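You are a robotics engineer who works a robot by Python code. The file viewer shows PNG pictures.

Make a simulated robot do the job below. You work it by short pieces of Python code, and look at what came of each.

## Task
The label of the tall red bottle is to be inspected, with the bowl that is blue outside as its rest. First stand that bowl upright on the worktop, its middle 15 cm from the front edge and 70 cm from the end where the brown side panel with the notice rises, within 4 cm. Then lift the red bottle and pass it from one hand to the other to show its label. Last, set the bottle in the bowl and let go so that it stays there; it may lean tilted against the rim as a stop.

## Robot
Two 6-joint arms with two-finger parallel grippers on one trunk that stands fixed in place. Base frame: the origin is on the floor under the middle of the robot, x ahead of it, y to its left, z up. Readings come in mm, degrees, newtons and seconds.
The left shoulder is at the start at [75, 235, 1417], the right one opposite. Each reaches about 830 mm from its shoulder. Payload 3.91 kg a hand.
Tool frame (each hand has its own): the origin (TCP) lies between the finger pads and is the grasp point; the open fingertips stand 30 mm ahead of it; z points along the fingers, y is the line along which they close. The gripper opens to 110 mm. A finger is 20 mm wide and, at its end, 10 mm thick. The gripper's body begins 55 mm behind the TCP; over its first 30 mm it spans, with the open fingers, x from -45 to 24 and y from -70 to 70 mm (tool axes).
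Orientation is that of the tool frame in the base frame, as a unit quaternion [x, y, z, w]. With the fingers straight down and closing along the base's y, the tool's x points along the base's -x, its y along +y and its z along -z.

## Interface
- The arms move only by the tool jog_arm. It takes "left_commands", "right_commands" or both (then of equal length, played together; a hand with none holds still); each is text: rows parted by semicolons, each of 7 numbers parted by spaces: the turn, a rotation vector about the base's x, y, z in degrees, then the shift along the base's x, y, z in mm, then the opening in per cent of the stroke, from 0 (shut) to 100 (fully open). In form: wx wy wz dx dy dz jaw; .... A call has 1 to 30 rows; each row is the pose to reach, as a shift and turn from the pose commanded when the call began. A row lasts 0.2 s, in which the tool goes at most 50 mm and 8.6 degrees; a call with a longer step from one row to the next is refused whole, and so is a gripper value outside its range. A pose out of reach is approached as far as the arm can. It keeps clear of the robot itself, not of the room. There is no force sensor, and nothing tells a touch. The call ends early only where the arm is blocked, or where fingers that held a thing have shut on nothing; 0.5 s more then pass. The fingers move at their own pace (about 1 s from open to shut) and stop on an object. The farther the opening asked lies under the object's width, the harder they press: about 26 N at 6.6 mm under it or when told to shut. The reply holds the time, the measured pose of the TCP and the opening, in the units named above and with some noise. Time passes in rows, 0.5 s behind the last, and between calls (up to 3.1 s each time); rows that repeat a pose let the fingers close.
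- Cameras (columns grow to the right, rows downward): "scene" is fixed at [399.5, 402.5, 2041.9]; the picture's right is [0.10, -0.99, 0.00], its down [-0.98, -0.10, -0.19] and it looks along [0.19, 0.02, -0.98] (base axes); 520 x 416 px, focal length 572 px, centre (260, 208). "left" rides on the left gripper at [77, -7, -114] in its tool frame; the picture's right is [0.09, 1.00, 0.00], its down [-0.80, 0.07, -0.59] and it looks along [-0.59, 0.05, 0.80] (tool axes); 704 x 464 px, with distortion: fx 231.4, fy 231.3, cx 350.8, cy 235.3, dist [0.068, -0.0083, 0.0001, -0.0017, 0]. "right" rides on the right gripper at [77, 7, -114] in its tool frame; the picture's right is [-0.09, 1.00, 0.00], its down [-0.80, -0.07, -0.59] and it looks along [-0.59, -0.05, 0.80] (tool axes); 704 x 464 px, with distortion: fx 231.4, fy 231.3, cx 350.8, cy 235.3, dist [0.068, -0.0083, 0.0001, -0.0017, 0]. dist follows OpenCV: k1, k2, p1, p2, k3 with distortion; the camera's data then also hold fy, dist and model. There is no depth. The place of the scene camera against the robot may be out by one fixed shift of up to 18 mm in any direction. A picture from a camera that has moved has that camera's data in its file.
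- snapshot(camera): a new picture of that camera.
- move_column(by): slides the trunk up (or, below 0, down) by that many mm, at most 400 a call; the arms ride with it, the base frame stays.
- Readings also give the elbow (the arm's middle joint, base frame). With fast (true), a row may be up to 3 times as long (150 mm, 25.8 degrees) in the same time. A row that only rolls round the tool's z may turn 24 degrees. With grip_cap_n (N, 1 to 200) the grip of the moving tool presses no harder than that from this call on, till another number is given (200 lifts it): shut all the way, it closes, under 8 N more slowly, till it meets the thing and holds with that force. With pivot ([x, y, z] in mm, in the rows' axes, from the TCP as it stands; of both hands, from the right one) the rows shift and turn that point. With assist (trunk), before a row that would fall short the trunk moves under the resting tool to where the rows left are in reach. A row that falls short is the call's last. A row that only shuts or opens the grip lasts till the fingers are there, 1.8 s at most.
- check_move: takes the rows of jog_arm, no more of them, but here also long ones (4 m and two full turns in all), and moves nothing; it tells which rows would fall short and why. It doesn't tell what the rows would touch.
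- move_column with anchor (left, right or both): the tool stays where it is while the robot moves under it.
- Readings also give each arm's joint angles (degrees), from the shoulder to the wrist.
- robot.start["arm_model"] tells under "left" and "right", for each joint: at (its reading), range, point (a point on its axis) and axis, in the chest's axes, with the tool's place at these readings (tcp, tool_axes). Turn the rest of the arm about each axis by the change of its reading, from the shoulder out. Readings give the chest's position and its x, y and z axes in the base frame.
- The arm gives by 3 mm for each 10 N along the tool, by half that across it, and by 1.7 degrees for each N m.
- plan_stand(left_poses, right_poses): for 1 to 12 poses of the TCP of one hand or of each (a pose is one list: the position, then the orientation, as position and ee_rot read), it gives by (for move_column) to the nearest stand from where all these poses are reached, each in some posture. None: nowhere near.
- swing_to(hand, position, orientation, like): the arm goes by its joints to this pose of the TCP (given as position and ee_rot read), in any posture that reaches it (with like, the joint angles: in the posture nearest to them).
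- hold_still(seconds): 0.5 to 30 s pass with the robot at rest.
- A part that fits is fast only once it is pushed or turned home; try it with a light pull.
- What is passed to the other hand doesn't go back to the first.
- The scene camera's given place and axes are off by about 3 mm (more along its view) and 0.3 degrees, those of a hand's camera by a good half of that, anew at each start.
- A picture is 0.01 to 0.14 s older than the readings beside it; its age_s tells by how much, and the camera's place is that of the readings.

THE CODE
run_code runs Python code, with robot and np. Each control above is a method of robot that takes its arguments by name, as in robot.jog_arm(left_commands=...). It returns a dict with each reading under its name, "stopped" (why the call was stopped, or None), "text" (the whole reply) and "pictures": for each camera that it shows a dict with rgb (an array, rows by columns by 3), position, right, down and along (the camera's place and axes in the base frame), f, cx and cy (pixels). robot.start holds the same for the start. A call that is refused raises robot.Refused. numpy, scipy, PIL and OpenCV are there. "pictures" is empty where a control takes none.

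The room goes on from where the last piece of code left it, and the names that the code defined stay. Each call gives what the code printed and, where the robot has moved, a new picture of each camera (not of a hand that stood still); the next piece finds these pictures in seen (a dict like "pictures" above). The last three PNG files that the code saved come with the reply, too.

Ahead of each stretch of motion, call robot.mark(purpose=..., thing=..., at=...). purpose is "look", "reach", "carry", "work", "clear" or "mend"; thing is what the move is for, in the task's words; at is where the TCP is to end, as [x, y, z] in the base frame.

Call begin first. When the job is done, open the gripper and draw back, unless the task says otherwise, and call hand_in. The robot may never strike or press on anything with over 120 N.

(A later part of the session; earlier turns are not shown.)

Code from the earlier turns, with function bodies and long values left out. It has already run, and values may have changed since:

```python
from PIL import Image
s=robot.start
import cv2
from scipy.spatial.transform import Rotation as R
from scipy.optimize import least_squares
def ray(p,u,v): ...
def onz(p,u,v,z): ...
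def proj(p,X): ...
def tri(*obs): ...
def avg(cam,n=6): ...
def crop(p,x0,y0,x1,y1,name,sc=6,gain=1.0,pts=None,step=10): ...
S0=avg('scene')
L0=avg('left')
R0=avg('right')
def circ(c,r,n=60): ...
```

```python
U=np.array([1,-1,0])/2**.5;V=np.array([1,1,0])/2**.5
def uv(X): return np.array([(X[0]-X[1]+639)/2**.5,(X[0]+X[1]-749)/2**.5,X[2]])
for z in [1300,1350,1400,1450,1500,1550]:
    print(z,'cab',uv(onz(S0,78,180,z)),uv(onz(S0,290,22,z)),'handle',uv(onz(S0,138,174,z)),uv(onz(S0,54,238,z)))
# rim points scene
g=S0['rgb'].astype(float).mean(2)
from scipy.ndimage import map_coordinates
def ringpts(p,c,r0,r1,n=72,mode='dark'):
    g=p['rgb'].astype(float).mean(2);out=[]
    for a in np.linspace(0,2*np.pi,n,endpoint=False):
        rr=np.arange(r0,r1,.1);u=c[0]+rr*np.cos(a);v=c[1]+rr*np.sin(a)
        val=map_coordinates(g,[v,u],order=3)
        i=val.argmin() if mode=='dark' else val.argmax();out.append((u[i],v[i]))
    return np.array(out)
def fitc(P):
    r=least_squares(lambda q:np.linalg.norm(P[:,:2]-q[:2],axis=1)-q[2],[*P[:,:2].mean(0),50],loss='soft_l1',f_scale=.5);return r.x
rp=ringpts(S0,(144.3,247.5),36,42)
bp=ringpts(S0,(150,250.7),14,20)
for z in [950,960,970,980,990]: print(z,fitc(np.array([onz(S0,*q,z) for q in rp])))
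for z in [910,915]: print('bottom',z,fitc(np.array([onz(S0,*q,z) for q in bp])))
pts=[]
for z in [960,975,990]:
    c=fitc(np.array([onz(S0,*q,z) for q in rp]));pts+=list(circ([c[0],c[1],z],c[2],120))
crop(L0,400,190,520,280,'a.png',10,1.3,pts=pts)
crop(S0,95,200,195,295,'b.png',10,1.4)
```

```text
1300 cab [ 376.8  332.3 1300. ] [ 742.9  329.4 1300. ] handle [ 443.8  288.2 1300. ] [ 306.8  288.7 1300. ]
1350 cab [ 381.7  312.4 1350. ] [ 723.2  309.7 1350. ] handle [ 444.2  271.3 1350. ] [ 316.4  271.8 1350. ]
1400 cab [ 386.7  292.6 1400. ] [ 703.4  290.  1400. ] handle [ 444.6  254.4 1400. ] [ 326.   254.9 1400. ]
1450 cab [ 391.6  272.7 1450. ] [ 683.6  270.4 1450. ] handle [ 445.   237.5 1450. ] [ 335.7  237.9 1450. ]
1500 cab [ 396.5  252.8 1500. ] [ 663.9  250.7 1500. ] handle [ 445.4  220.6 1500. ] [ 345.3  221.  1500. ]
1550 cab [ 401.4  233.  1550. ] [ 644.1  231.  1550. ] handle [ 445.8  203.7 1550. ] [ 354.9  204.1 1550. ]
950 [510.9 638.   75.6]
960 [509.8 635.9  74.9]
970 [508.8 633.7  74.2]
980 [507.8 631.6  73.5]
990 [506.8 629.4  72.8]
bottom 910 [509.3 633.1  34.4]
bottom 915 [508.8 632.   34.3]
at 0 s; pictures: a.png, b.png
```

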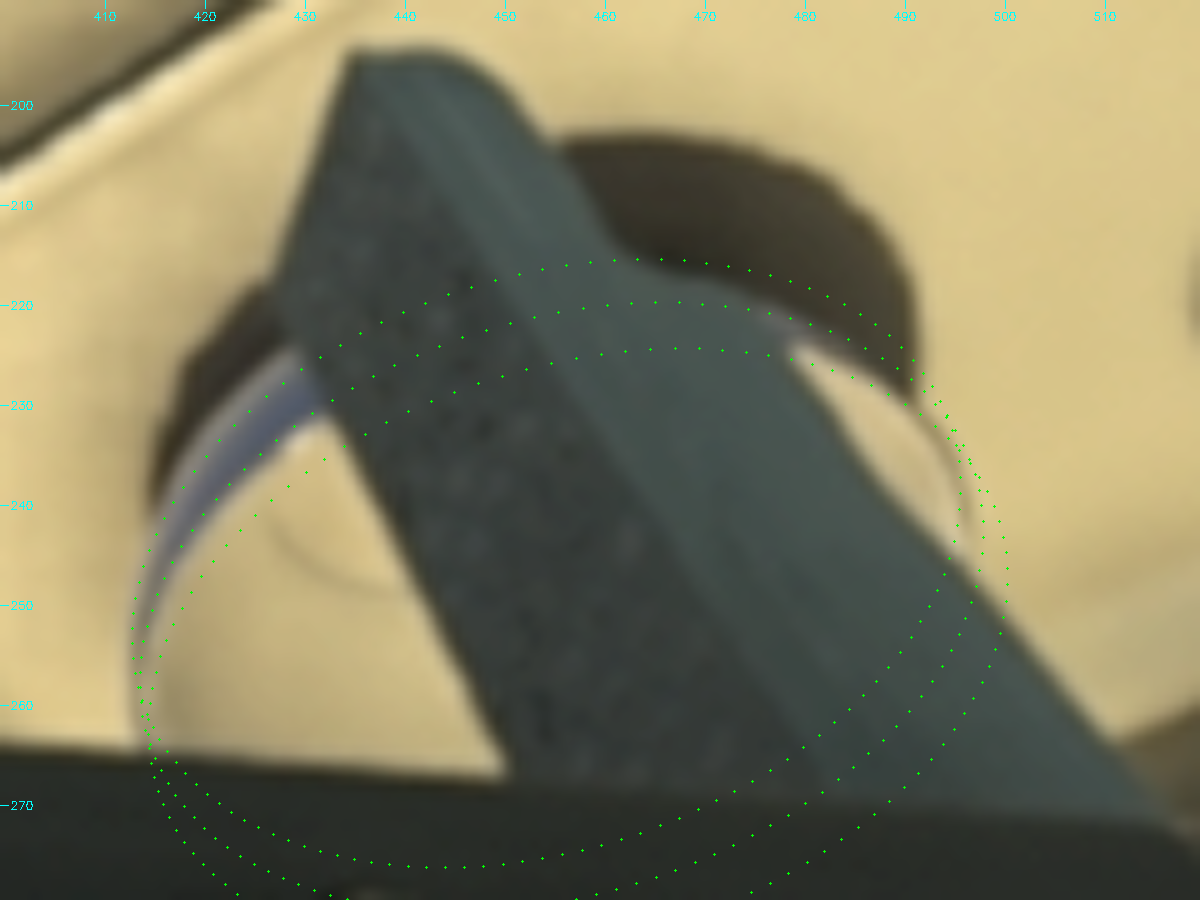

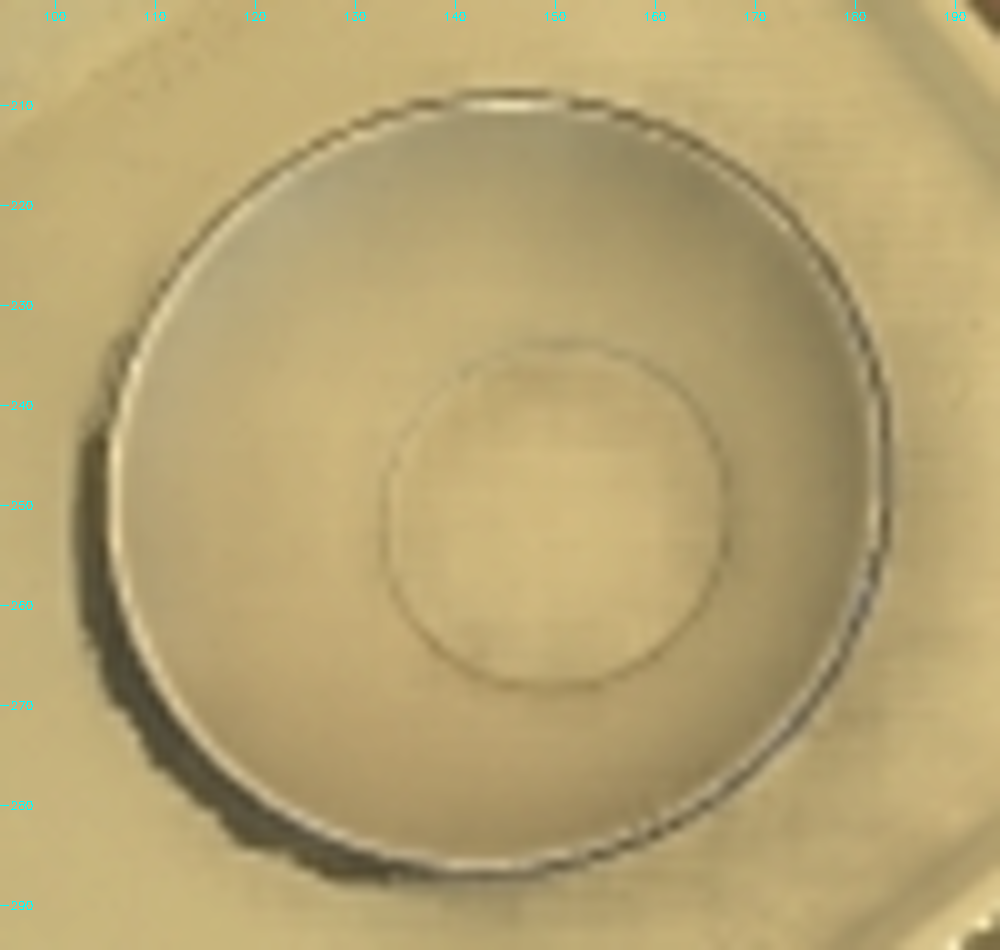

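```python
AM=s['arm_model']
CH0=np.array(s['chest position']);CA=np.array(s['chest axes']).T
IDX=[0,1,3,4,5,6]
def fk(h,q,dz=0):
    m=AM[h];Rm=np.eye(3);t=np.zeros(3);pts=[]
    for i in IDX:
        a=np.array(m['axis'][i]);a=a/np.linalg.norm(a);p=np.array(m['point'][i])
        pts.append(Rm@p+t)
        Ri=R.from_rotvec(a*np.radians(q[i]-m['at'][i])).as_matrix()
        t=t+Rm@(p-Ri@p);Rm=Rm@Ri
    P=Rm@np.array(m['tcp'])+t;T=Rm@np.array(m['tool_axes']).T
    c=CH0+[0,0,dz]
    return CA@P+c,CA@T,np.array(pts)@CA.T+c
for h in ['left','right']:
    P,T,pts=fk(h,s[h+'_joint angles']);print(P,s[h+'_position'],pts[2],s[h+'_elbow'])
def ik(h,P,T,q0,dz=0):
    rg=np.array(AM[h]['range'])[IDX]
    def f(x):
        q=np.zeros(7);q[IDX]=x;p,t,_=fk(h,q,dz)
        return np.r_[p-P,200*R.from_matrix(t@T.T).as_rotvec()]
    r=least_squares(f,np.clip(np.array(q0)[IDX],rg[:,0]+.01,rg[:,1]-.01),bounds=(rg[:,0],rg[:,1]),max_nfev=60)
    q=np.zeros(7);q[IDX]=r.x
    return q,float(np.linalg.norm(r.fun)),float(np.min(np.minimum(r.x-rg[:,0],rg[:,1]-r.x)))
def rimpose(c,phi,tilt,r=72.5,dz=0):
    e=np.array([np.cos(np.radians(phi)),np.sin(np.radians(phi)),0]);t=np.radians(tilt)
    z=-e*np.sin(t)+np.array([0,0,-1])*np.cos(t)
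    y=-e*np.cos(t)+np.array([0,0,1])*np.sin(t)
    x=np.cross(y,z)
    return np.array(c)+e*r+z*dz,np.stack([x,y,z],1)
def side(head,pitch,up=1):
    h=np.radians(head);p=np.radians(pitch)
    z=np.array([np.cos(h)*np.cos(p),np.sin(h)*np.cos(p),-np.sin(p)])
    x=up*np.array([np.cos(h)*np.sin(p),np.sin(h)*np.sin(p),np.cos(p)])
    return np.stack([x,np.cross(z,x),z],1)
qL=np.array(s['left_joint angles']);qR=np.array(s['right_joint angles'])
for dz in [0,-100,-200]:
  for ph1,ph2 in [(-90,-120),(-110,-120),(-120,-135)]:
    q,e,m=ik('left',*rimpose([508,632,977],ph1,14),qL,dz);q2,e2,m2=ik('left',*rimpose([653,307,972],ph2,14),q,dz)
    print(dz,ph1,q,round(e,1),round(m),'|',ph2,q2,round(e2,1),round(m2))
rng=np.random.default_rng(0)
def allik(h,P,T,dz,n=14):
    rg=np.array(AM[h]['range']);out=[]
    for i in range(n):
        q,e,m=ik(h,P,T,rng.uniform(rg[:,0],rg[:,1]),dz)
        if e<1 and not any(np.abs(q-o[0]).max()<3 for o in out): out.append((q,round(m)))
    return out
for dz in [-100,-150,-200,-250]:
  for pit in [15,30]:
   for up in [1,-1]:
    print('R',dz,pit,up,allik('right',np.array([483,375,960]),side(36,pit,up),dz,8))
```

```text
[ 311.7  421.7 1194.3] [317.9, 422.6, 1192.1] [  90.4  578.5 1489.4] [91.6, 577.7, 1488.4]
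[ 636.  -234.6 1119.3] [640.1, -234.8, 1116.4] [ 365.9 -268.1 1206.1] [367.1, -269.1, 1201.9]
0 -90 [ 22.3  38.7   0.   63.3  22.8 -87.8 -10.7] 0.0 27 | -120 [ 35.5   3.4   0.   62.1  -7.4 -90.9 -23.9] 0.0 24
0 -110 [ 14.8  42.    0.   72.1  28.5 -84.4 -27.7] 0.0 31 | -120 [ 35.5   3.4   0.   62.1  -7.4 -90.9 -23.9] 0.0 24
0 -120 [ 11.6  44.1   0.   74.7  32.1 -81.6 -36.9] 0.0 33 | -135 [ 30.7   4.9   0.   70.   -4.6 -90.8 -40.1] 0.0 24
-100 -90 [  23.8   46.1    0.    76.4   29.9 -102.2   -7.2] 0.0 13 | -120 [  39.     5.1    0.    75.9   -6.  -108.   -26. ] 0.0 7
-100 -110 [ 16.2  50.9   0.   84.5  37.2 -97.  -22.6] 0.0 18 | -120 [  39.     5.1    0.    75.9   -6.  -108.   -26. ] 0.0 7
-100 -120 [ 12.6  53.9   0.   86.8  41.5 -93.3 -30.9] 0.0 22 | -135 [  34.8    6.9    0.    83.    -2.6 -108.   -41.1] 0.0 7
-200 -90 [  29.4   53.4    0.    83.    37.3 -113.9   -4.7] 0.0 1 | -120 [  44.6    7.4    0.    82.8   -4.3 -115.   -27. ] 28.8 0
-200 -110 [  21.4   60.1    0.    90.8   47.1 -107.1  -18.4] 0.0 8 | -120 [  44.6    7.4    0.    82.8   -4.3 -115.   -27. ] 28.8 0
-200 -120 [  17.2   64.1    0.    93.1   52.4 -102.1  -26.1] 0.0 13 | -135 [  40.4   10.     0.    90.4    0.7 -115.   -40.9] 28.9 0
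R -100 15 1 []
R -100 15 -1 []
R -100 30 1 []
R -100 30 -1 []
R -150 15 1 []
R -150 15 -1 []
R -150 30 1 []
R -150 30 -1 []
R -200 15 1 []
R -200 15 -1 []
R -200 30 1 []
R -200 30 -1 []
R -250 15 1 []
R -250 15 -1 []
R -250 30 1 []
R -250 30 -1 []
at 0 s; pictures: none, as the robot has not moved
```

```python
import time
t0=time.time()
for name,P in [('bottle',[483,375,980]),('bowl',[655,305,1060])]:
  for dz in [-150,-300,-400]:
    for head in [36,55,75,95,125]:
      best=None
      for pit in [0,20]:
        q,e,m=ik('right',np.array(P),side(head,pit,1),[60,-10,0,50,-60,-30,0],dz)
        q2,e2,m2=ik('right',np.array(P),side(head,pit,1),[60,-10,0,50,60,30,0],dz)
        if e2<e:q,e,m=q2,e2,m2
        print(name,dz,head,pit,q,round(e),round(m))
print(time.time()-t0)
```

```text
bottle -150 36 0 [ 57.3 -23.    0.    2.  123.9 -53.3  36.7] 205 0
bottle -150 36 20 [ 66.6 -23.    0.    2.   97.2 -42.   78.1] 213 0
bottle -150 55 0 [ 60.4 -23.    0.    2.  113.  -56.5  48.3] 166 0
bottle -150 55 20 [ 68.  -23.    0.    2.   92.1 -49.6  78.1] 173 0
bottle -150 75 0 [ 63.4 -23.    0.    2.  103.9 -61.9  57. ] 130 0
bottle -150 75 20 [ 69.6 -23.    0.    2.   87.6 -57.6  77.3] 136 0
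bottle -150 95 0 [  65.9  -23.     0.     2.   -83.    68.7 -117.3] 105 0
bottle -150 95 20 [  71.4  -23.     0.     2.   -96.4   65.6 -104.4] 110 0
bottle -150 125 0 [  68.4  -23.     0.     3.5  -91.6   80.  -112.1] 110 0
bottle -150 125 20 [  73.4  -23.     0.     3.1 -102.5   77.6 -108.4] 108 0
bottle -300 36 0 [ 81.  -23.    0.    2.  112.3 -46.4  68.3] 223 0
bottle -300 36 20 [ 98.3 -23.    0.    2.   62.3 -50.7 141.8] 212 0
bottle -300 55 0 [ 82.2 -23.    0.    2.  106.6 -54.2  74. ] 179 0
bottle -300 55 20 [ 93.8 -23.    0.    2.   76.1 -54.6 117.3] 173 0
bottle -300 75 0 [ 83.3 -23.    0.    2.  102.7 -62.7  77.2] 135 0
bottle -300 75 20 [ 91.7 -23.    0.    2.   82.4 -62.2 103.2] 132 0
bottle -300 95 0 [ 84.2 -23.    0.    2.   99.9 -71.3  79. ] 97 0
bottle -300 95 20 [ 91.  -23.    0.    2.   84.5 -70.4  94.7] 96 0
bottle -300 125 0 [ 85.4 -23.    0.    2.5 -83.8  84.1 -99.6] 81 0
bottle -300 125 20 [ 91.2 -23.    0.    2.3 -95.9  83.  -94.6] 78 0
bottle -400 36 0 [ 87.6 -23.    0.   34.9  52.7 -51.8 146.5] 215 0
bottle -400 36 20 [116.6 -23.    0.    2.   50.2 -58.8 168.8] 184 0
bottle -400 55 0 [100.  -23.    0.    2.   95.8 -49.4 100.7] 171 0
bottle -400 55 20 [111.1 -23.    0.    2.   66.  -57.8 142.1] 151 0
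bottle -400 75 0 [ 97.8 -23.    0.    2.  100.8 -59.8  93. ] 125 0
bottle -400 75 20 [106.7 -23.    0.    2.   78.5 -62.7 120.8] 112 0
bottle -400 95 0 [ 96.9 -23.    0.    2.  102.1 -69.6  90.3] 83 0
bottle -400 95 20 [104.2 -23.    0.    2.   85.1 -70.4 107.3] 74 0
bottle -400 125 0 [ 96.4 -23.    0.    2.5 -78.   83.6 -91. ] 57 0
bottle -400 125 20 [102.3 -23.    0.    2.7 -91.5  83.4 -85.1] 51 0
bowl -150 36 0 [ 73.9 -23.    0.    2.  138.7 -26.7  40.2] 86 0
bowl -150 36 20 [ 82.9 -23.    0.    2.   64.6 -19.6 123.8] 84 0
bowl -150 55 0 [ 74.5 -23.    0.    2.  123.9 -33.2  53.8] 41 0
bowl -150 55 20 [ 82.  -23.    0.    2.   77.8 -27.7 103.8] 41 0
bowl -150 75 0 [  72.8  -23.     0.     6.7  -71.4   40.5 -113.1] 14 0
bowl -150 75 20 [  79.2  -23.     0.     7.  -104.5   38.3  -81.1] 5 0
bowl -150 95 0 [  74.1  -20.4    0.     7.   -80.5   54.5 -105.3] 50 3
bowl -150 95 20 [  79.8  -20.5    0.     7.  -102.3   53.1  -89.1] 42 2
bowl -150 125 0 [  76.3  -18.2    0.     7.   -87.5   72.2 -101.9] 115 5
bowl -150 125 20 [  81.3  -18.6    0.     7.  -104.2   70.6  -98.3] 104 4
bowl -300 36 0 [ 76.8 -23.    0.   31.9  48.7 -22.  136.8] 88 0
bowl -300 36 20 [103.1 -23.    0.    2.   31.5 -31.7 170.7] 68 0
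bowl -300 55 0 [ 72.6 -23.    0.   37.   63.7 -31.6 121. ] 43 0
bowl -300 55 20 [  81.   -23.     0.    36.2 -145.5   47.5  -26.2] 32 0
bowl -300 75 0 [  73.3  -22.3    0.    34.2 -102.6   41.3  -71. ] 0 1
bowl -300 75 20 [ 82.4 -21.1   0.   30.6  54.6 -51.6 131.7] 0 2
bowl -300 95 0 [ 88.  -17.9   0.    7.  -78.2  58.  -92.4] 26 5
bowl -300 95 20 [ 94.  -17.3   0.    7.  -99.8  59.7 -76.6] 27 5
bowl -300 125 0 [ 88.4 -16.    0.    7.  -79.9  76.  -91.5] 94 5
bowl -300 125 20 [ 93.8 -15.7   0.    7.  -96.8  76.4 -88.3] 91 5
bowl -400 36 0 [ 85.3 -23.    0.   41.2  19.4 -34.4 172. ] 68 0
bowl -400 36 20 [ 102.7  -23.     0.    22.6 -164.    48.5    7.5] 43 0
bowl -400 55 0 [ 79.7 -23.    0.   46.   41.7 -36.4 149.4] 27 0
bowl -400 55 20 [  88.4  -23.     0.    42.7 -154.2   53.8  -11.8] 7 0
bowl -400 75 0 [ 82.7 -19.9   0.   37.   71.7 -42.9 124.6] 0 3
bowl -400 75 20 [  95.8  -17.6    0.    24.9 -120.8   54.2  -42.4] 0 5
bowl -400 95 0 [ 97.3 -15.5   0.    7.  -77.3  58.4 -83.3] 23 5
bowl -400 95 20 [103.1 -14.7   0.    7.1 -98.3  62.1 -68.4] 31 5
bowl -400 125 0 [ 96.5 -14.    0.    7.1 -75.1  76.2 -84.3] 92 5
bowl -400 125 20 [101.8 -13.2   0.    7.1 -92.1  78.  -81.4] 95 5
5.916018009185791
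at 0 s; pictures: none, as the robot has not moved
```

```python
def show(h,P,T,dz,n=10):
    for q,m in allik(h,np.array(P,float),T,dz,n):
        _,_,pts=fk(h,q,dz);print('    ',q,'m',m,'elb',pts[2],'uv',uv(pts[2])[:2])
for dz in [0,-150,-250,-350]:
    for head,pit in [(-54,10),(-54,25),(36,15)]:
        print('Lpick',dz,head,pit);show('left',[483,375,975],side(head,pit),dz)
```

```text
Lpick 0 -54 10
     [  4.5  34.6   0.   57.8 124.7 -69.6  70.2] m 39 elb [ 126.3  433.9 1130.7] uv [ 234.3 -133.5]
     [   4.5   34.6    0.    57.8  -55.3   69.6 -109.8] m 45 elb [ 126.4  433.9 1130.7] uv [ 234.4 -133.4]
Lpick 0 -54 25
     [  2.1  37.1   0.   70.4 -73.1  62.3 -92.6] m 53 elb [ 111.5  447.  1138.2] uv [ 214.7 -134.7]
Lpick 0 36 15
     [  -8.2    3.4    0.    93.3  -66.9  -35.1 -103.5] m 26 elb [  47.2  256.7 1067.8] uv [ 303.7 -314.7]
     [ -8.2   3.4   0.   93.3 113.   35.1  76.5] m 26 elb [  47.3  256.7 1067.8] uv [ 303.8 -314.7]
Lpick -150 -54 10
     [ -2.7  49.5   0.   88.6 129.9 -55.7  92.6] m 34 elb [  84.9  502.4 1038.6] uv [ 156.6 -114.3]
     [ -2.7  49.5   0.   88.6 -50.1  55.7 -87.4] m 55 elb [  85.   502.4 1038.6] uv [ 156.7 -114.2]
Lpick -150 -54 25
     [ -1.6  53.7   0.   95.4 -68.6  55.3 -68.8] m 49 elb [  91.2  518.2 1058.8] uv [149.9 -98.7]
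     [ -1.6  53.7   0.   95.4 111.4 -55.3 111.2] m 49 elb [  91.1  518.2 1058.8] uv [149.8 -98.8]
Lpick -150 36 15
     [ -5.6   6.5   0.  120.8 140.1  54.9  43.3] m 23 elb [ 63.9 275.7 918.4] uv [ 302.1 -289.5]
     [  -5.6    6.5    0.   120.8  -39.9  -54.9 -136.7] m 23 elb [ 63.8 275.7 918.4] uv [ 301.9 -289.6]
Lpick -250 -54 10
     [ -3.7  63.9   0.  100.3 -41.   46.8 -79.1] m 44 elb [  83.4  550.6 1011.9] uv [121.5 -81.3]
     [ -3.7  63.9   0.  100.3 139.  -46.8 100.9] m 25 elb [  83.3  550.7 1011.9] uv [121.4 -81.3]
Lpick -250 -54 25
     [ -1.   69.    0.  104.5 120.8 -49.2 120.7] m 40 elb [  95.5  562.9 1040.7] uv [121.4 -64.1]
     [ -0.9  69.    0.  104.5 -59.3  49.2 -59.2] m 40 elb [  95.6  562.9 1040.7] uv [121.4 -64. ]
     [ -63.5  144.1    0.   100.8   69.9   59.6 -158.1] m 2 elb [ 273.1  473.9 1321.7] uv [309.9  -1.5]
     [ -63.5  144.1    0.   100.8 -110.1  -59.6   21.9] m 3 elb [ 272.9  473.9 1321.8] uv [309.7  -1.5]
Lpick -250 36 15
     [  4.1  12.6   0.  133.8 149.   75.9  32.8] m 10 elb [125.5 311.6 827.1] uv [ 320.3 -220.6]
     [   4.1   12.6    0.   133.8  -31.   -75.9 -147.2] m 10 elb [125.3 311.6 827. ] uv [ 320.1 -220.6]
Lpick -350 -54 10
     [ -4.2  82.6   0.  106.4 158.2 -39.4  99.4] m 6 elb [  88.2  583.4 1020.2] uv [101.7 -54.7]
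     [ -47.5  131.2    0.   104.    61.3   60.9 -148.4] m 16 elb [ 196.5  514.2 1238.5] uv [227.2 -27. ]
     [ -4.2  82.6   0.  106.4 -21.8  39.4 -80.6] m 38 elb [  88.3  583.3 1020.1] uv [101.8 -54.7]
Lpick -350 -54 25
     [  0.4  87.2   0.  108.  -42.1  43.5 -58.3] m 36 elb [ 100.1  585.6 1049.7] uv [108.5 -44.8]
     [ -34.7  126.6    0.   106.1 -141.6  -42.    53.2] m 20 elb [ 161.3  524.7 1244.5] uv [194.9 -44.6]
     [ -34.7  126.7    0.   106.1   38.5   42.1 -126.8] m 20 elb [ 161.5  524.6 1244.6] uv [195.1 -44.5]
     [  0.4  87.3   0.  108.  138.  -43.5 121.7] m 26 elb [ 100.   585.6 1049.9] uv [108.5 -44.9]
Lpick -350 36 15
     [ 20.5  22.7   0.  141.5 156.8 100.4  28. ] m 2 elb [225.3 363.7 772.6] uv [ 354.  -113.2]
     [  20.5   22.7    0.   141.5  -23.2 -100.4 -152. ] m 2 elb [225.1 363.7 772.6] uv [ 353.9 -113.2]
at 0 s; pictures: none, as the robot has not moved
```

```python
for dz in [-250,-300,-350,-400]:
  for head in [60,68,75]:
    for pit in [0,15]:
      for sd in [[60,-10,0,50,-60,-30,0],[80,-20,0,35,-100,40,-70]]:
        q,e,m=ik('right',np.array([652,295,1050]),side(head,pit),sd,dz)
        print(dz,head,pit,q,round(e),round(m),fk('right',q,dz)[2][2])
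for dz in [-330]:
  for P,hl,hr in [([400,0,1100],-90,90),([450,50,1100],-80,100),([500,80,1100],-75,105),([550,60,1100],-35,55)]:
    print(P,hl,hr);show('left',P,side(hl,10),dz);show('right',np.array(P)+[0,0,70],side(hr,10),dz)
```

```text
-250 60 0 [  66.5  -23.     0.    34.2 -102.8   33.8  -77.2] 34 0 [ 358.3  -48.7 1034.4]
-250 60 0 [  66.5  -23.     0.    34.2 -102.8   33.8  -77.2] 34 0 [ 358.3  -48.7 1034.4]
-250 60 15 [  70.6  -23.     0.    37.8 -132.6   42.9  -46.2] 31 0 [ 364.7  -43.7 1054.1]
-250 60 15 [  70.6  -23.     0.    37.8 -132.6   42.9  -46.2] 31 0 [ 364.7  -43.7 1054.1]
-250 68 0 [  66.4  -23.     0.    34.5 -101.5   38.   -78.3] 15 0 [ 358.   -48.9 1033.7]
-250 68 0 [  66.4  -23.     0.    34.5 -101.5   38.   -78.3] 15 0 [ 358.   -48.9 1033.7]
-250 68 15 [  70.2  -23.     0.    37.9 -128.1   45.7  -51.9] 13 0 [ 364.1  -44.3 1051.9]
-250 68 15 [  70.2  -23.     0.    37.9 -128.1   45.7  -51.9] 13 0 [ 364.1  -44.3 1051.9]
-250 75 0 [ 67.4 -22.6   0.   32.7 -98.5  41.8 -80.6] 0 0 [ 361.   -49.6 1038.5]
-250 75 0 [ 67.4 -22.6   0.   32.7 -98.5  41.8 -80.6] 0 0 [ 361.   -49.6 1038.5]
-250 75 15 [  71.4  -22.4    0.    35.5 -122.4   48.3  -57.9] 0 1 [ 367.7  -45.8 1057.6]
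-250 75 15 [  71.4  -22.4    0.    35.5 -122.4   48.3  -57.9] 0 1 [ 367.7  -45.8 1057.6]
-300 60 0 [  68.5  -23.     0.    41.7 -115.9   35.9  -60.7] 32 0 [361.5 -46.4 993.6]
-300 60 0 [  68.5  -23.     0.    41.7 -115.9   35.9  -60.7] 32 0 [361.5 -46.4 993.6]
-300 60 15 [  73.6  -23.     0.    43.3 -139.    47.2  -36.3] 25 0 [ 368.3  -40.1 1018.2]
-300 60 15 [  73.6  -23.     0.    43.3 -139.    47.2  -36.3] 25 0 [ 368.3  -40.1 1018.2]
-300 68 0 [  68.3  -23.     0.    41.5 -111.7   39.4  -64.4] 13 0 [361.2 -46.6 992.6]
-300 68 0 [  68.3  -23.     0.    41.5 -111.7   39.4  -64.4] 13 0 [361.2 -46.6 992.6]
-300 68 15 [  72.8  -23.     0.    43.4 -133.8   49.1  -42.5] 7 0 [ 367.5  -41.  1014.7]
-300 68 15 [  72.8  -23.     0.    43.4 -133.8   49.1  -42.5] 7 0 [ 367.5  -41.  1014.7]
-300 75 0 [  69.6  -22.3    0.    38.9 -105.8   43.   -69.1] 0 1 [365.5 -48.5 998.8]
-300 75 0 [  69.6  -22.3    0.    38.9 -105.8   43.   -69.1] 0 1 [365.5 -48.5 998.8]
-300 75 15 [  75.1  -21.6    0.    38.8 -124.9   51.2  -50.5] 0 1 [ 375.   -45.3 1026.4]
-300 75 15 [  75.1  -21.6    0.    38.8 -124.9   51.2  -50.5] 0 1 [ 375.   -45.3 1026.4]
-350 60 0 [  71.7  -23.     0.    46.8 -125.9   38.   -47.3] 26 0 [366.1 -42.5 959. ]
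-350 60 0 [  71.7  -23.     0.    46.8 -125.9   38.   -47.3] 26 0 [366.1 -42.5 959. ]
-350 60 15 [  77.2  -23.     0.    47.  -144.1   50.4  -27.8] 17 0 [371.9 -35.5 986.3]
-350 60 15 [  77.2  -23.     0.    47.  -144.1   50.4  -27.8] 17 0 [371.9 -35.5 986.3]
-350 68 0 [  71.2  -23.     0.    46.5 -119.9   40.6  -52.6] 7 0 [365.5 -43.  956.8]
-350 68 0 [  71.2  -23.     0.    46.5 -119.9   40.6  -52.6] 7 0 [365.5 -43.  956.8]
-350 68 15 [  76.5  -22.8    0.    46.9 -137.8   51.6  -34.6] 0 0 [372.  -37.4 982.7]
-350 68 15 [  76.5  -22.8    0.    46.9 -137.8   51.6  -34.6] 0 0 [372.  -37.4 982.7]
-350 75 0 [  73.5  -21.5    0.    41.8 -109.9   44.1  -60.2] 0 2 [373.7 -47.9 968.5]
-350 75 0 [  73.5  -21.5    0.    41.8 -109.9   44.1  -60.2] 0 2 [373.7 -47.9 968.5]
-350 75 15 [  80.3  -20.2    0.    39.4 -125.1   53.3  -44.9] 0 3 [ 383.8  -45.4 1003.3]
-350 75 15 [  80.3  -20.2    0.    39.4 -125.1   53.3  -44.9] 0 3 [ 383.8  -45.4 1003.3]
-400 60 0 [  75.6  -23.     0.    50.3 -134.1   39.6  -35.7] 17 0 [370.5 -37.5 928.2]
-400 60 0 [  75.6  -23.     0.    50.3 -134.1   39.6  -35.7] 17 0 [370.5 -37.5 928.2]
-400 60 15 [  81.3  -23.     0.    49.6 -148.5   52.6  -20.3] 4 0 [374.4 -30.3 956.6]
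-400 60 15 [  81.3  -23.     0.    49.6 -148.5   52.6  -20.3] 4 0 [374.4 -30.3 956.6]
-400 68 0 [  75.1  -22.8    0.    49.6 -126.2   41.4  -42.5] 0 0 [370.8 -39.3 925.9]
-400 68 0 [  75.1  -22.8    0.    49.6 -126.2   41.4  -42.5] 0 0 [370.8 -39.3 925.9]
-400 68 15 [  83.   -20.8    0.    45.3 -136.5   53.4  -30.2] 0 2 [382.7 -38.7 966.7]
-400 68 15 [  83.   -20.8    0.    45.3 -136.5   53.4  -30.2] 0 2 [382.7 -38.7 966.7]
-400 75 0 [  78.8  -20.1    0.    42.3 -111.7   44.8  -53.2] 0 3 [383.3 -48.1 945.7]
-400 75 0 [  78.8  -20.1    0.    42.3 -111.7   44.8  -53.2] 0 3 [383.3 -48.1 945.7]
-400 75 15 [  86.6  -18.4    0.    37.4 -123.6   54.6  -41. ] 0 5 [391.5 -46.  988.1]
-400 75 15 [  86.6  -18.4    0.    37.4 -123.6   54.6  -41. ] 0 5 [391.5 -46.  988.1]
[400, 0, 1100] -90 90
     [ 44.4   3.    0.  129.2 -98.3  92.9  -6.9] m 15 elb [345.5 225.3 850. ] uv [ 536.9 -126. ]
     [ 56.9   9.4   0.  126.5 -94.2  88.6   3.3] m 18 elb [ 396.7 -246.   918.3] uv [ 906.3 -423.1]
[450, 50, 1100] -80 100
     [ 43.3  17.2   0.  126.3 -96.7  82.5  -7.6] m 18 elb [345.4 311.6 862.2] uv [475.7 -65.1]
     [ 43.2  17.2   0.  126.1  83.5 -82.4 172. ] m 0 elb [345.  311.7 861.8] uv [475.4 -65.3]
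     [ 60.6   0.5   0.  107.2 -92.7  92.1 -14.2] m 23 elb [ 400.  -187.7  929.4] uv [ 867.4 -379.5]
     [ 60.6   0.5   0.  107.2  87.3 -92.1 165.8] m 6 elb [ 400.1 -187.6  929.5] uv [ 867.4 -379.4]
[500, 80, 1100] -75 105
     [ 43.8  23.3   0.  118.8  84.7 -77.7 167.4] m 5 elb [344.9 346.  876.2] uv [451.  -41.1]
     [ 43.8  23.3   0.  118.8 -95.3  77.7 -12.6] m 25 elb [345.  346.  876.3] uv [451.1 -41. ]
     [ 65.8  -1.3   0.   89.7 -90.6  92.5 -27.4] m 22 elb [ 410.4 -169.7  956.6] uv [ 862.1 -359.4]
[550, 60, 1100] -35 55
     [  44.6   -3.2    0.   129.1 -157.3   92.1   -1.6] m 7 elb [340.  187.9 848.6] uv [ 559.4 -156.4]
     [  59.9  -10.5    0.   112.9 -146.7   90.9   -4.6] m 12 elb [ 379.  -124.4  921.1] uv [ 807.8 -349.6]
at 0 s; pictures: none, as the robot has not moved
```

```python
from scipy.interpolate import CubicSpline,PchipInterpolator
from scipy.spatial.transform import RotationSpline,Slerp
CMD={h:[np.array(s[h+'_position'],float),R.from_quat(s[h+'_ee_rot']).as_matrix(),100.] for h in ['left','right']}
LAST=s
def path(h,wps,n=None,vmax=40,wmax=7):
    W=[CMD[h]]+[list(w) for w in wps]
    Ps=np.array([w[0] for w in W],float);T0=W[0][1]
    rv=np.array([R.from_matrix(w[1]@T0.T).as_rotvec(degrees=True) for w in W]);J=np.array([w[2] for w in W],float)
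    d=np.maximum(np.maximum(np.linalg.norm(np.diff(Ps,axis=0),axis=1)/vmax,np.linalg.norm(np.diff(rv,axis=0),axis=1)/wmax),.05)
    t=np.r_[0,np.cumsum(d)]
    if n is None: n=max(2,int(np.ceil(t[-1]*1.35)))
    x=np.linspace(0,1,401);v=np.clip(np.minimum(x,1-x)/.22,.12,1);c=np.r_[0,np.cumsum((v[1:]+v[:-1])/2)];c/=c[-1]
    ts=np.interp(np.arange(1,n+1)/n,x,c)*t[-1]
    f=PchipInterpolator(t,np.c_[rv,Ps-Ps[0],J])
    rows=f(ts);rows[:,6]=np.clip(rows[:,6],0,100)
    return rows
def txt(rows): return '; '.join(' '.join(f'{v:.2f}' for v in r) for r in rows)
def poses(h,rows): return [(CMD[h][0]+r[3:6],R.from_rotvec(r[:3],degrees=True).as_matrix()@CMD[h][1]) for r in rows]
def rep(r):
    print('t',r['t'],'stopped',r['stopped'],'chest',r['chest position'])
    for h in ['left','right']:
        T=R.from_quat(r[h+'_ee_rot']).as_matrix()
        print(h,r[h+'_position'],'err',np.array(r[h+'_position'])-CMD[h][0],R.from_matrix(T@CMD[h][1].T).as_rotvec(degrees=True),'open',r[h+'_opening'],'q',r[h+'_joint angles'],'elb',r[h+'_elbow'])
def run(left=None,right=None,**kw):
    global LAST
    a={}
    if left is not None:a['left_commands']=txt(left)
    if right is not None:a['right_commands']=txt(right)
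    r=robot.jog_arm(**a,**kw)
    for h,rows in [('left',left),('right',right)]:
        if rows is not None:
            P,T=poses(h,[np.array(rows[-1])])[0];CMD[h]=[P,T,float(rows[-1][6])]
    LAST=r;rep(r)
    if r['stopped']:print(r['text'])
    return r
def chk(left=None,right=None):
    a={}
    if left is not None:a['left_commands']=txt(left)
    if right is not None:a['right_commands']=txt(right)
    r=robot.check_move(**a);print(r['text']);return r
Pg,Tg=rimpose([508,632,977],-100,14)
rows=path('left',[([470,520,1170],rimpose([508,632,977],-96,7)[1],45)])
chk(rows)
robot.mark(purpose='reach',thing='the bowl that is blue outside',at=[float(v) for v in Pg])
r=run(rows)
L1=avg('left');S1=avg('scene')
crop(L1,60,20,560,300,'a.png',3,1.2,step=20)
```

```text
every row is in reach
t 2.6 stopped None chest [5.6, 2.7, 1416.1]
left [467.3, 520.8, 1173.3] err [-2.7  0.8  3.3] [ 0.1 -0.1 -0.2] open 49.9 q [20.0, 59.8, 0.0, 96.7, 55.2, -112.6, 2.3] elb [187.0, 531.5, 1264.6]
right [639.9, -234.8, 1116.6] err [-0.2  0.   0.2] [0. 0. 0.] open 110.1 q [48.1, 11.2, 0.0, 67.9, 13.4, -114.7, 8.1] elb [366.2, -270.0, 1206.5]
at 3 s; pictures: scene, left, a.png
```

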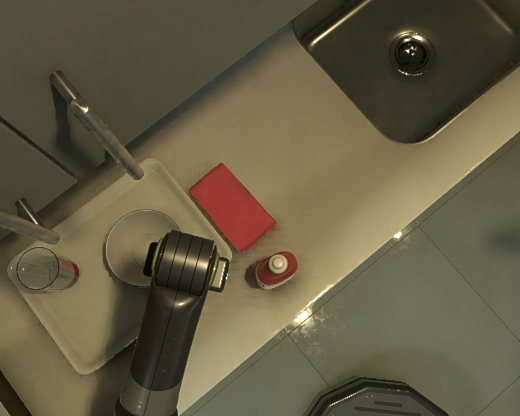

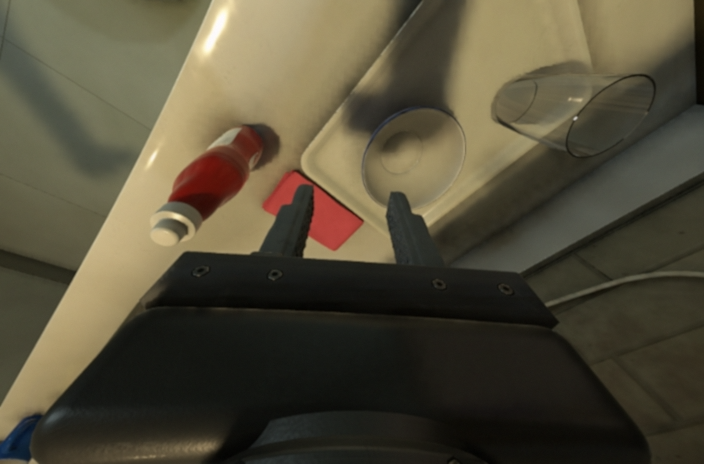

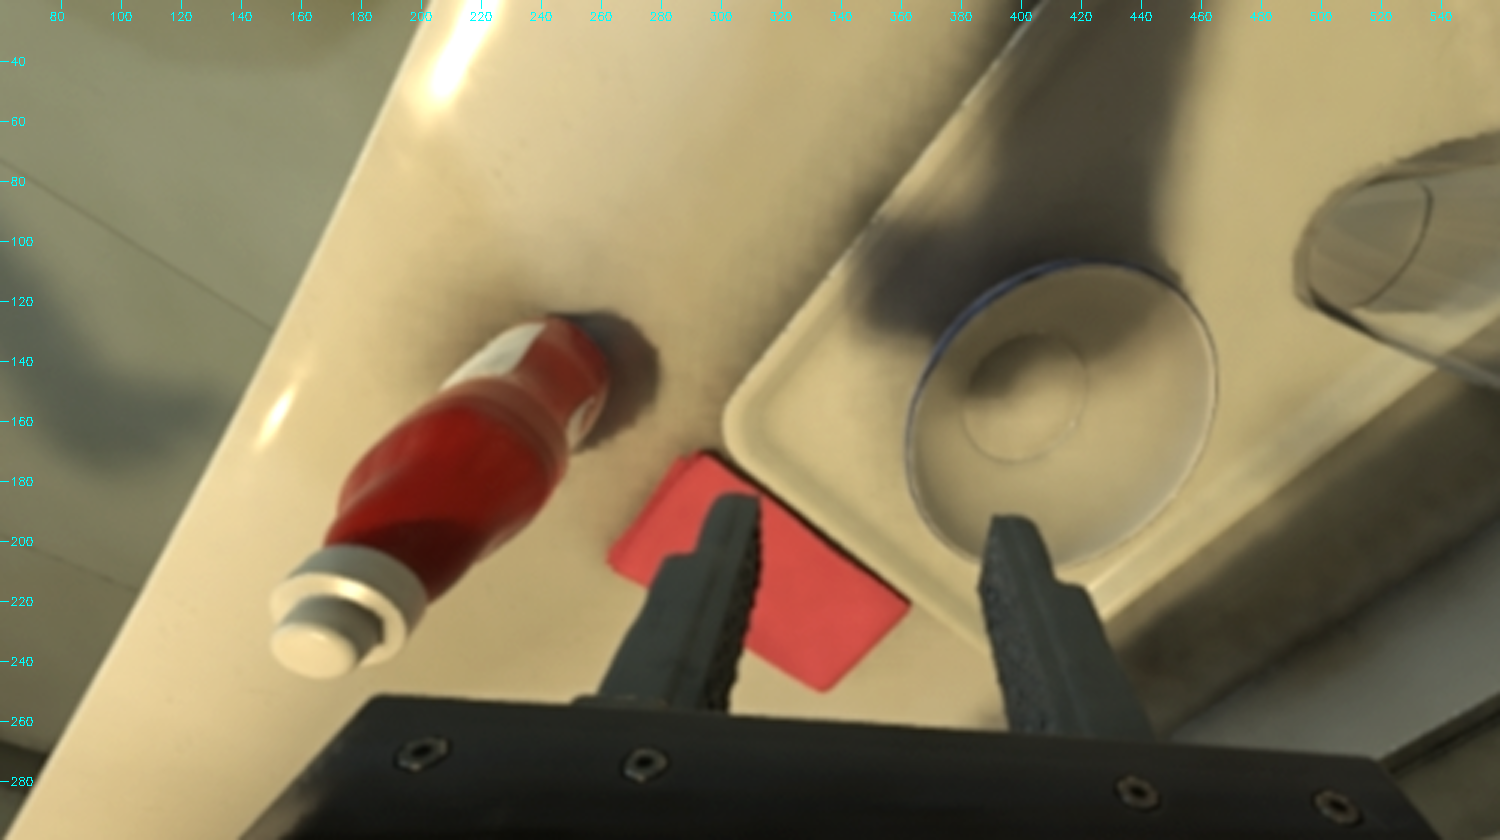

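```python
print('cap',tri((S0,277.6,262),(L1,164,237.5)))
print('cloth',tri((S0,239,250),(L1,295,171),(L0,359.5,236.5)),tri((L1,295,171),(L0,359.5,236.5)))
print(tri((S0,188.5,190.5),(L1,362.5,221.5)),tri((S0,220.7,162.7),(L1,334,250)),tri((S0,275.7,222),(L1,262.5,205.5)))
print('glass',tri((L1,610.5,116),(L0,605,264.5)))
print('bowl bottom',tri((S0,150,250.7),(L1,401.3,152.5)))
for z in [890,900,910]:
    print(z,'edge',[uv(onz(L1,u,v,z)) for u,v in [(198,21),(153,126),(111,213),(62,298)]], 'panel',[uv(onz(L1,u,v,z)) for u,v in [(694,0),(697,103)]])
print('corner',tri((L1,697,103),(L0,690.3,235)))
print('blue thing',onz(L1,20,440,950))
pts=list(circ([508,632,977],74,90))+list(circ([508,632,915],34.3,40))
crop(L1,350,95,480,220,'a.png',9,1.4,pts=pts)
crop(L1,140,115,290,255,'b.png',8,1.4)
crop(L1,560,0,704,170,'c.png',6,1.6)
```

```text
cap (array([ 493.1,  384.7, 1126.9]), [2.1, 2.1])
cloth (array([530.1, 459.5, 913.8]), [2.4, 2.1, 0.3]) (array([533.2, 460.5, 909.3]), [0.2, 0.2])
(array([638.2, 571.9, 917. ]), [0.4, 0.4]) (array([701.7, 513. , 919.5]), [0.2, 0.2]) (array([595.4, 391.4, 901. ]), [1.5, 1.5])
glass (array([ 447. ,  795.4, 1051.9]), [0.4, 0.4])
bowl bottom (array([508.5, 630.9, 924.9]), [0.5, 0.5])
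890 edge [array([436.8,  -5.7, 890. ]), array([585.5,  -2.8, 890. ]), array([767.9,   0.1, 890. ]), array([1030.9,   -1.7,  890. ])] panel [array([-11.3, 436.5, 890. ]), array([-11.9, 612.6, 890. ])]
900 edge [array([435. ,  -2.9, 900. ]), array([579.9,  -0.1, 900. ]), array([757.7,   2.7, 900. ]), array([1014.,    1.,  900.])] panel [array([ -1.8, 428.1, 900. ]), array([ -2.3, 599.7, 900. ])]
910 edge [array([433.2,  -0.1, 910. ]), array([574.4,   2.6, 910. ]), array([747.5,   5.3, 910. ]), array([997.2,   3.7, 910. ])] panel [array([  7.8, 419.7, 910. ]), array([  7.2, 586.8, 910. ])]
corner (array([ 476.7, 1113.6,  903.3]), [0.5, 0.5])
blue thing [1246.8 -379.7  950. ]
at 3 s; pictures: a.png, b.png, c.png
```

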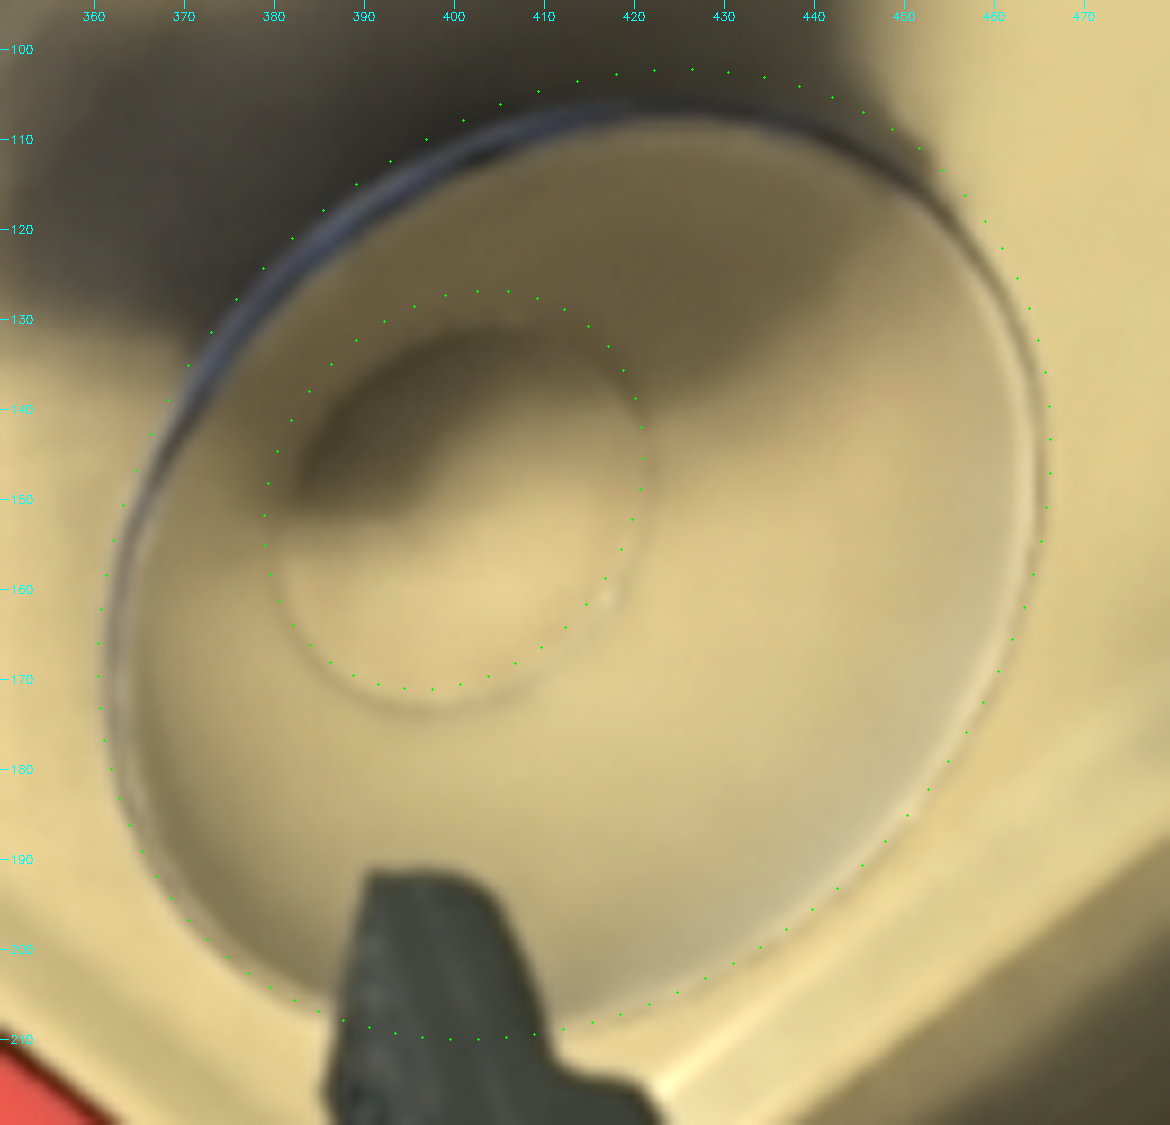

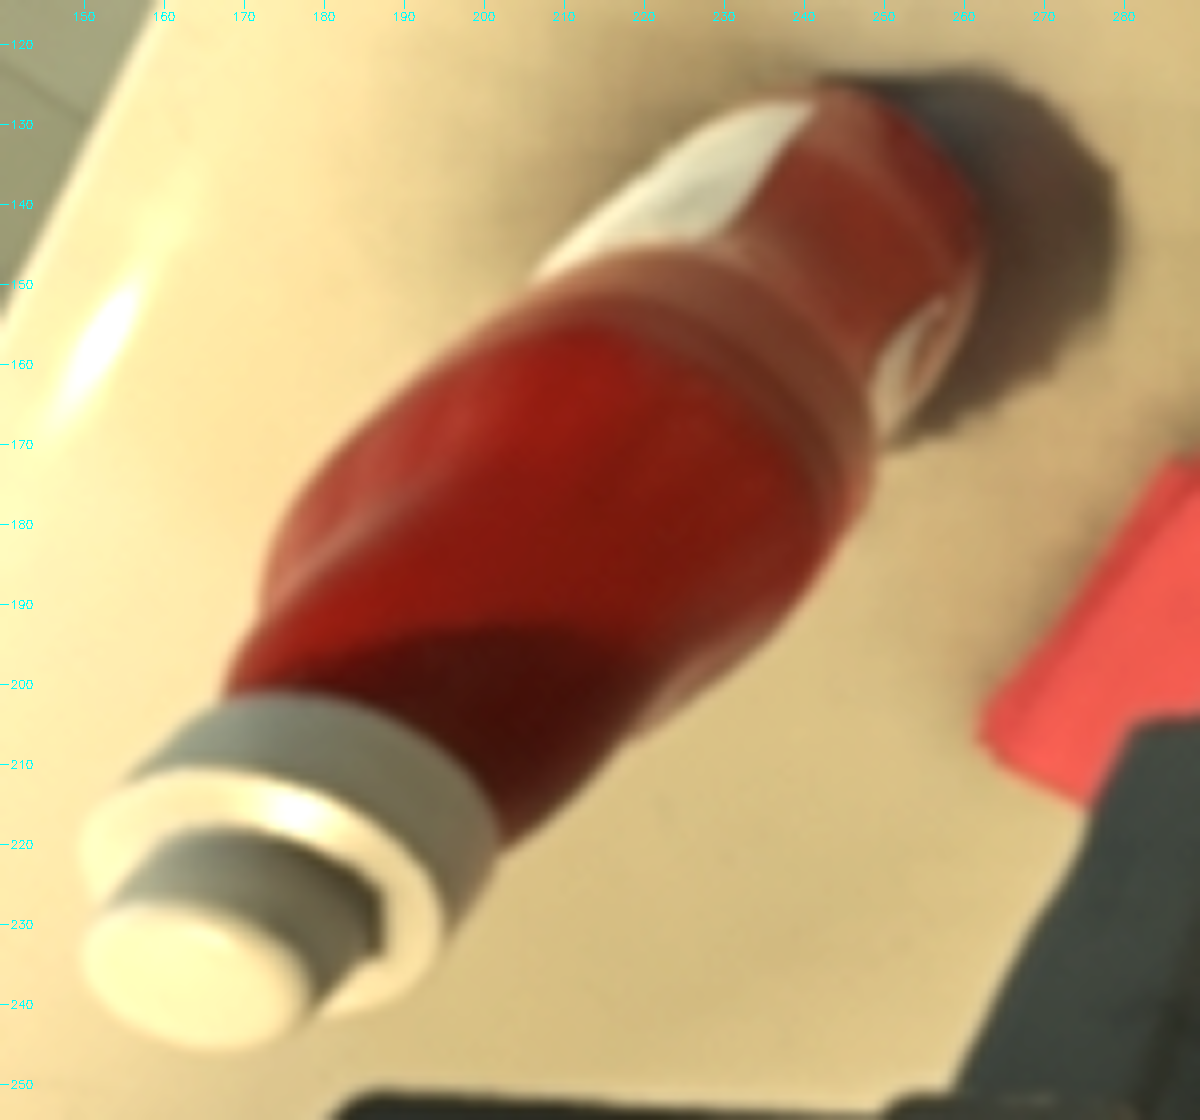

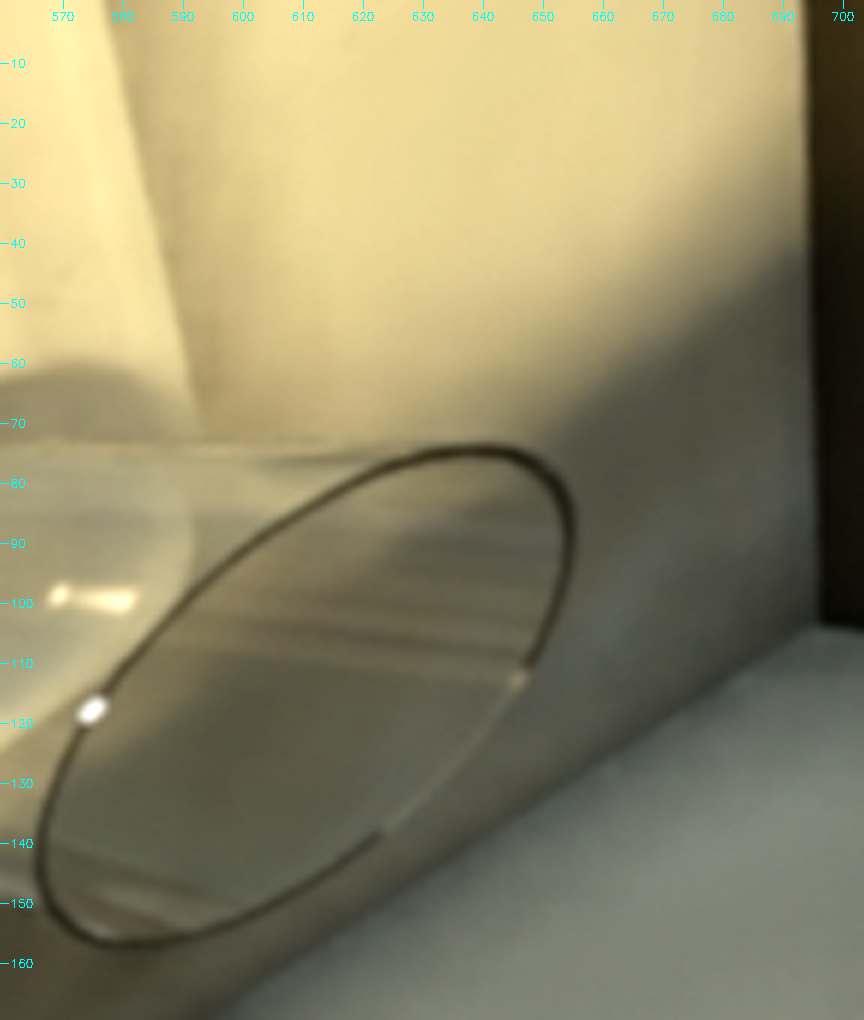

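```python
def fitring(obs,x0):
    def f(x):
        o=[]
        for p,uvs in obs:
            Q=proj(p,circ(x[:3],x[3],720))
            for q in uvs:
                d=np.linalg.norm(Q-q,axis=1);i=d.argmin();t=Q[(i+1)%720]-Q[i-1];t/=np.linalg.norm(t)
                o.append(t[0]*(q[1]-Q[i,1])-t[1]*(q[0]-Q[i,0]))
        return np.array(o)
    r=least_squares(f,x0,diff_step=1e-4);return r.x,round(float(np.sqrt(np.mean(r.fun**2))),2)
rim1=[(463.5,147),(461,130),(452,117.5),(440,110.5),(425,108.5),(410,110),(395,115.5),(380,127.5),(370,143),(364.5,158),(364,176),(370,194),(383,205.5),(415,207),(435,199),(450,185),(460,165)]
rim0=[(431,231.5),(424,237),(418,245),(415,255),(415,263),(480,224),(490,229.5),(495,238)]
print(fitring([(L1,rim1),(L0,rim0)],[508,632,977,73]))
rpb=ringpts(S0,(144.3,247.5),36.5,39.5,mode='bright')
print(fitring([(L1,rim1),(L0,rim0),(S0,rpb[::4])],[508,632,977,73]))
print(fitc(np.array([onz(S0,*q,977) for q in rpb])))
```

```text
(array([513.5, 635.6, 968.9,  72.7]), 0.47)
(array([511. , 633.2, 973.8,  71.7]), 0.7)
[508.6 631.7  71.2]
at 3 s; pictures: none, as the robot has not moved
```

```python
Cb=np.array([513,635,970.])
Pg,Tg=rimpose(Cb,-100,10,72.5,-7)
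rows=path('left',[(Pg-Tg[:,2]*60,Tg,40),(Pg,Tg,40)])
chk(rows)
robot.mark(purpose='reach',thing='the bowl that is blue outside',at=[float(v) for v in Pg])
r=run(rows)
L2=avg('left')
crop(L2,200,0,704,300,'a.png',3,1.4,pts=list(circ(Cb,72.5,120))+list(circ([513,635,918],34.3,60)),step=20)
```

```text
every row is in reach
t 4.5 stopped None chest [5.8, 2.4, 1416.1]
left [496.1, 562.3, 976.8] err [-4.1 -0.1 -0.1] [ 0.   0.1 -0.1] open 44.0 q [18.4, 41.9, 0.0, 67.4, 30.9, -87.0, -20.3] elb [201.1, 461.3, 1178.8]
right [639.8, -234.9, 1116.5] err [-0.3 -0.1  0.1] [0. 0. 0.] open 110.1 q [48.1, 11.2, 0.0, 68.0, 13.4, -114.7, 8.1] elb [366.5, -270.2, 1207.2]
at 5 s; pictures: scene, left, a.png
```

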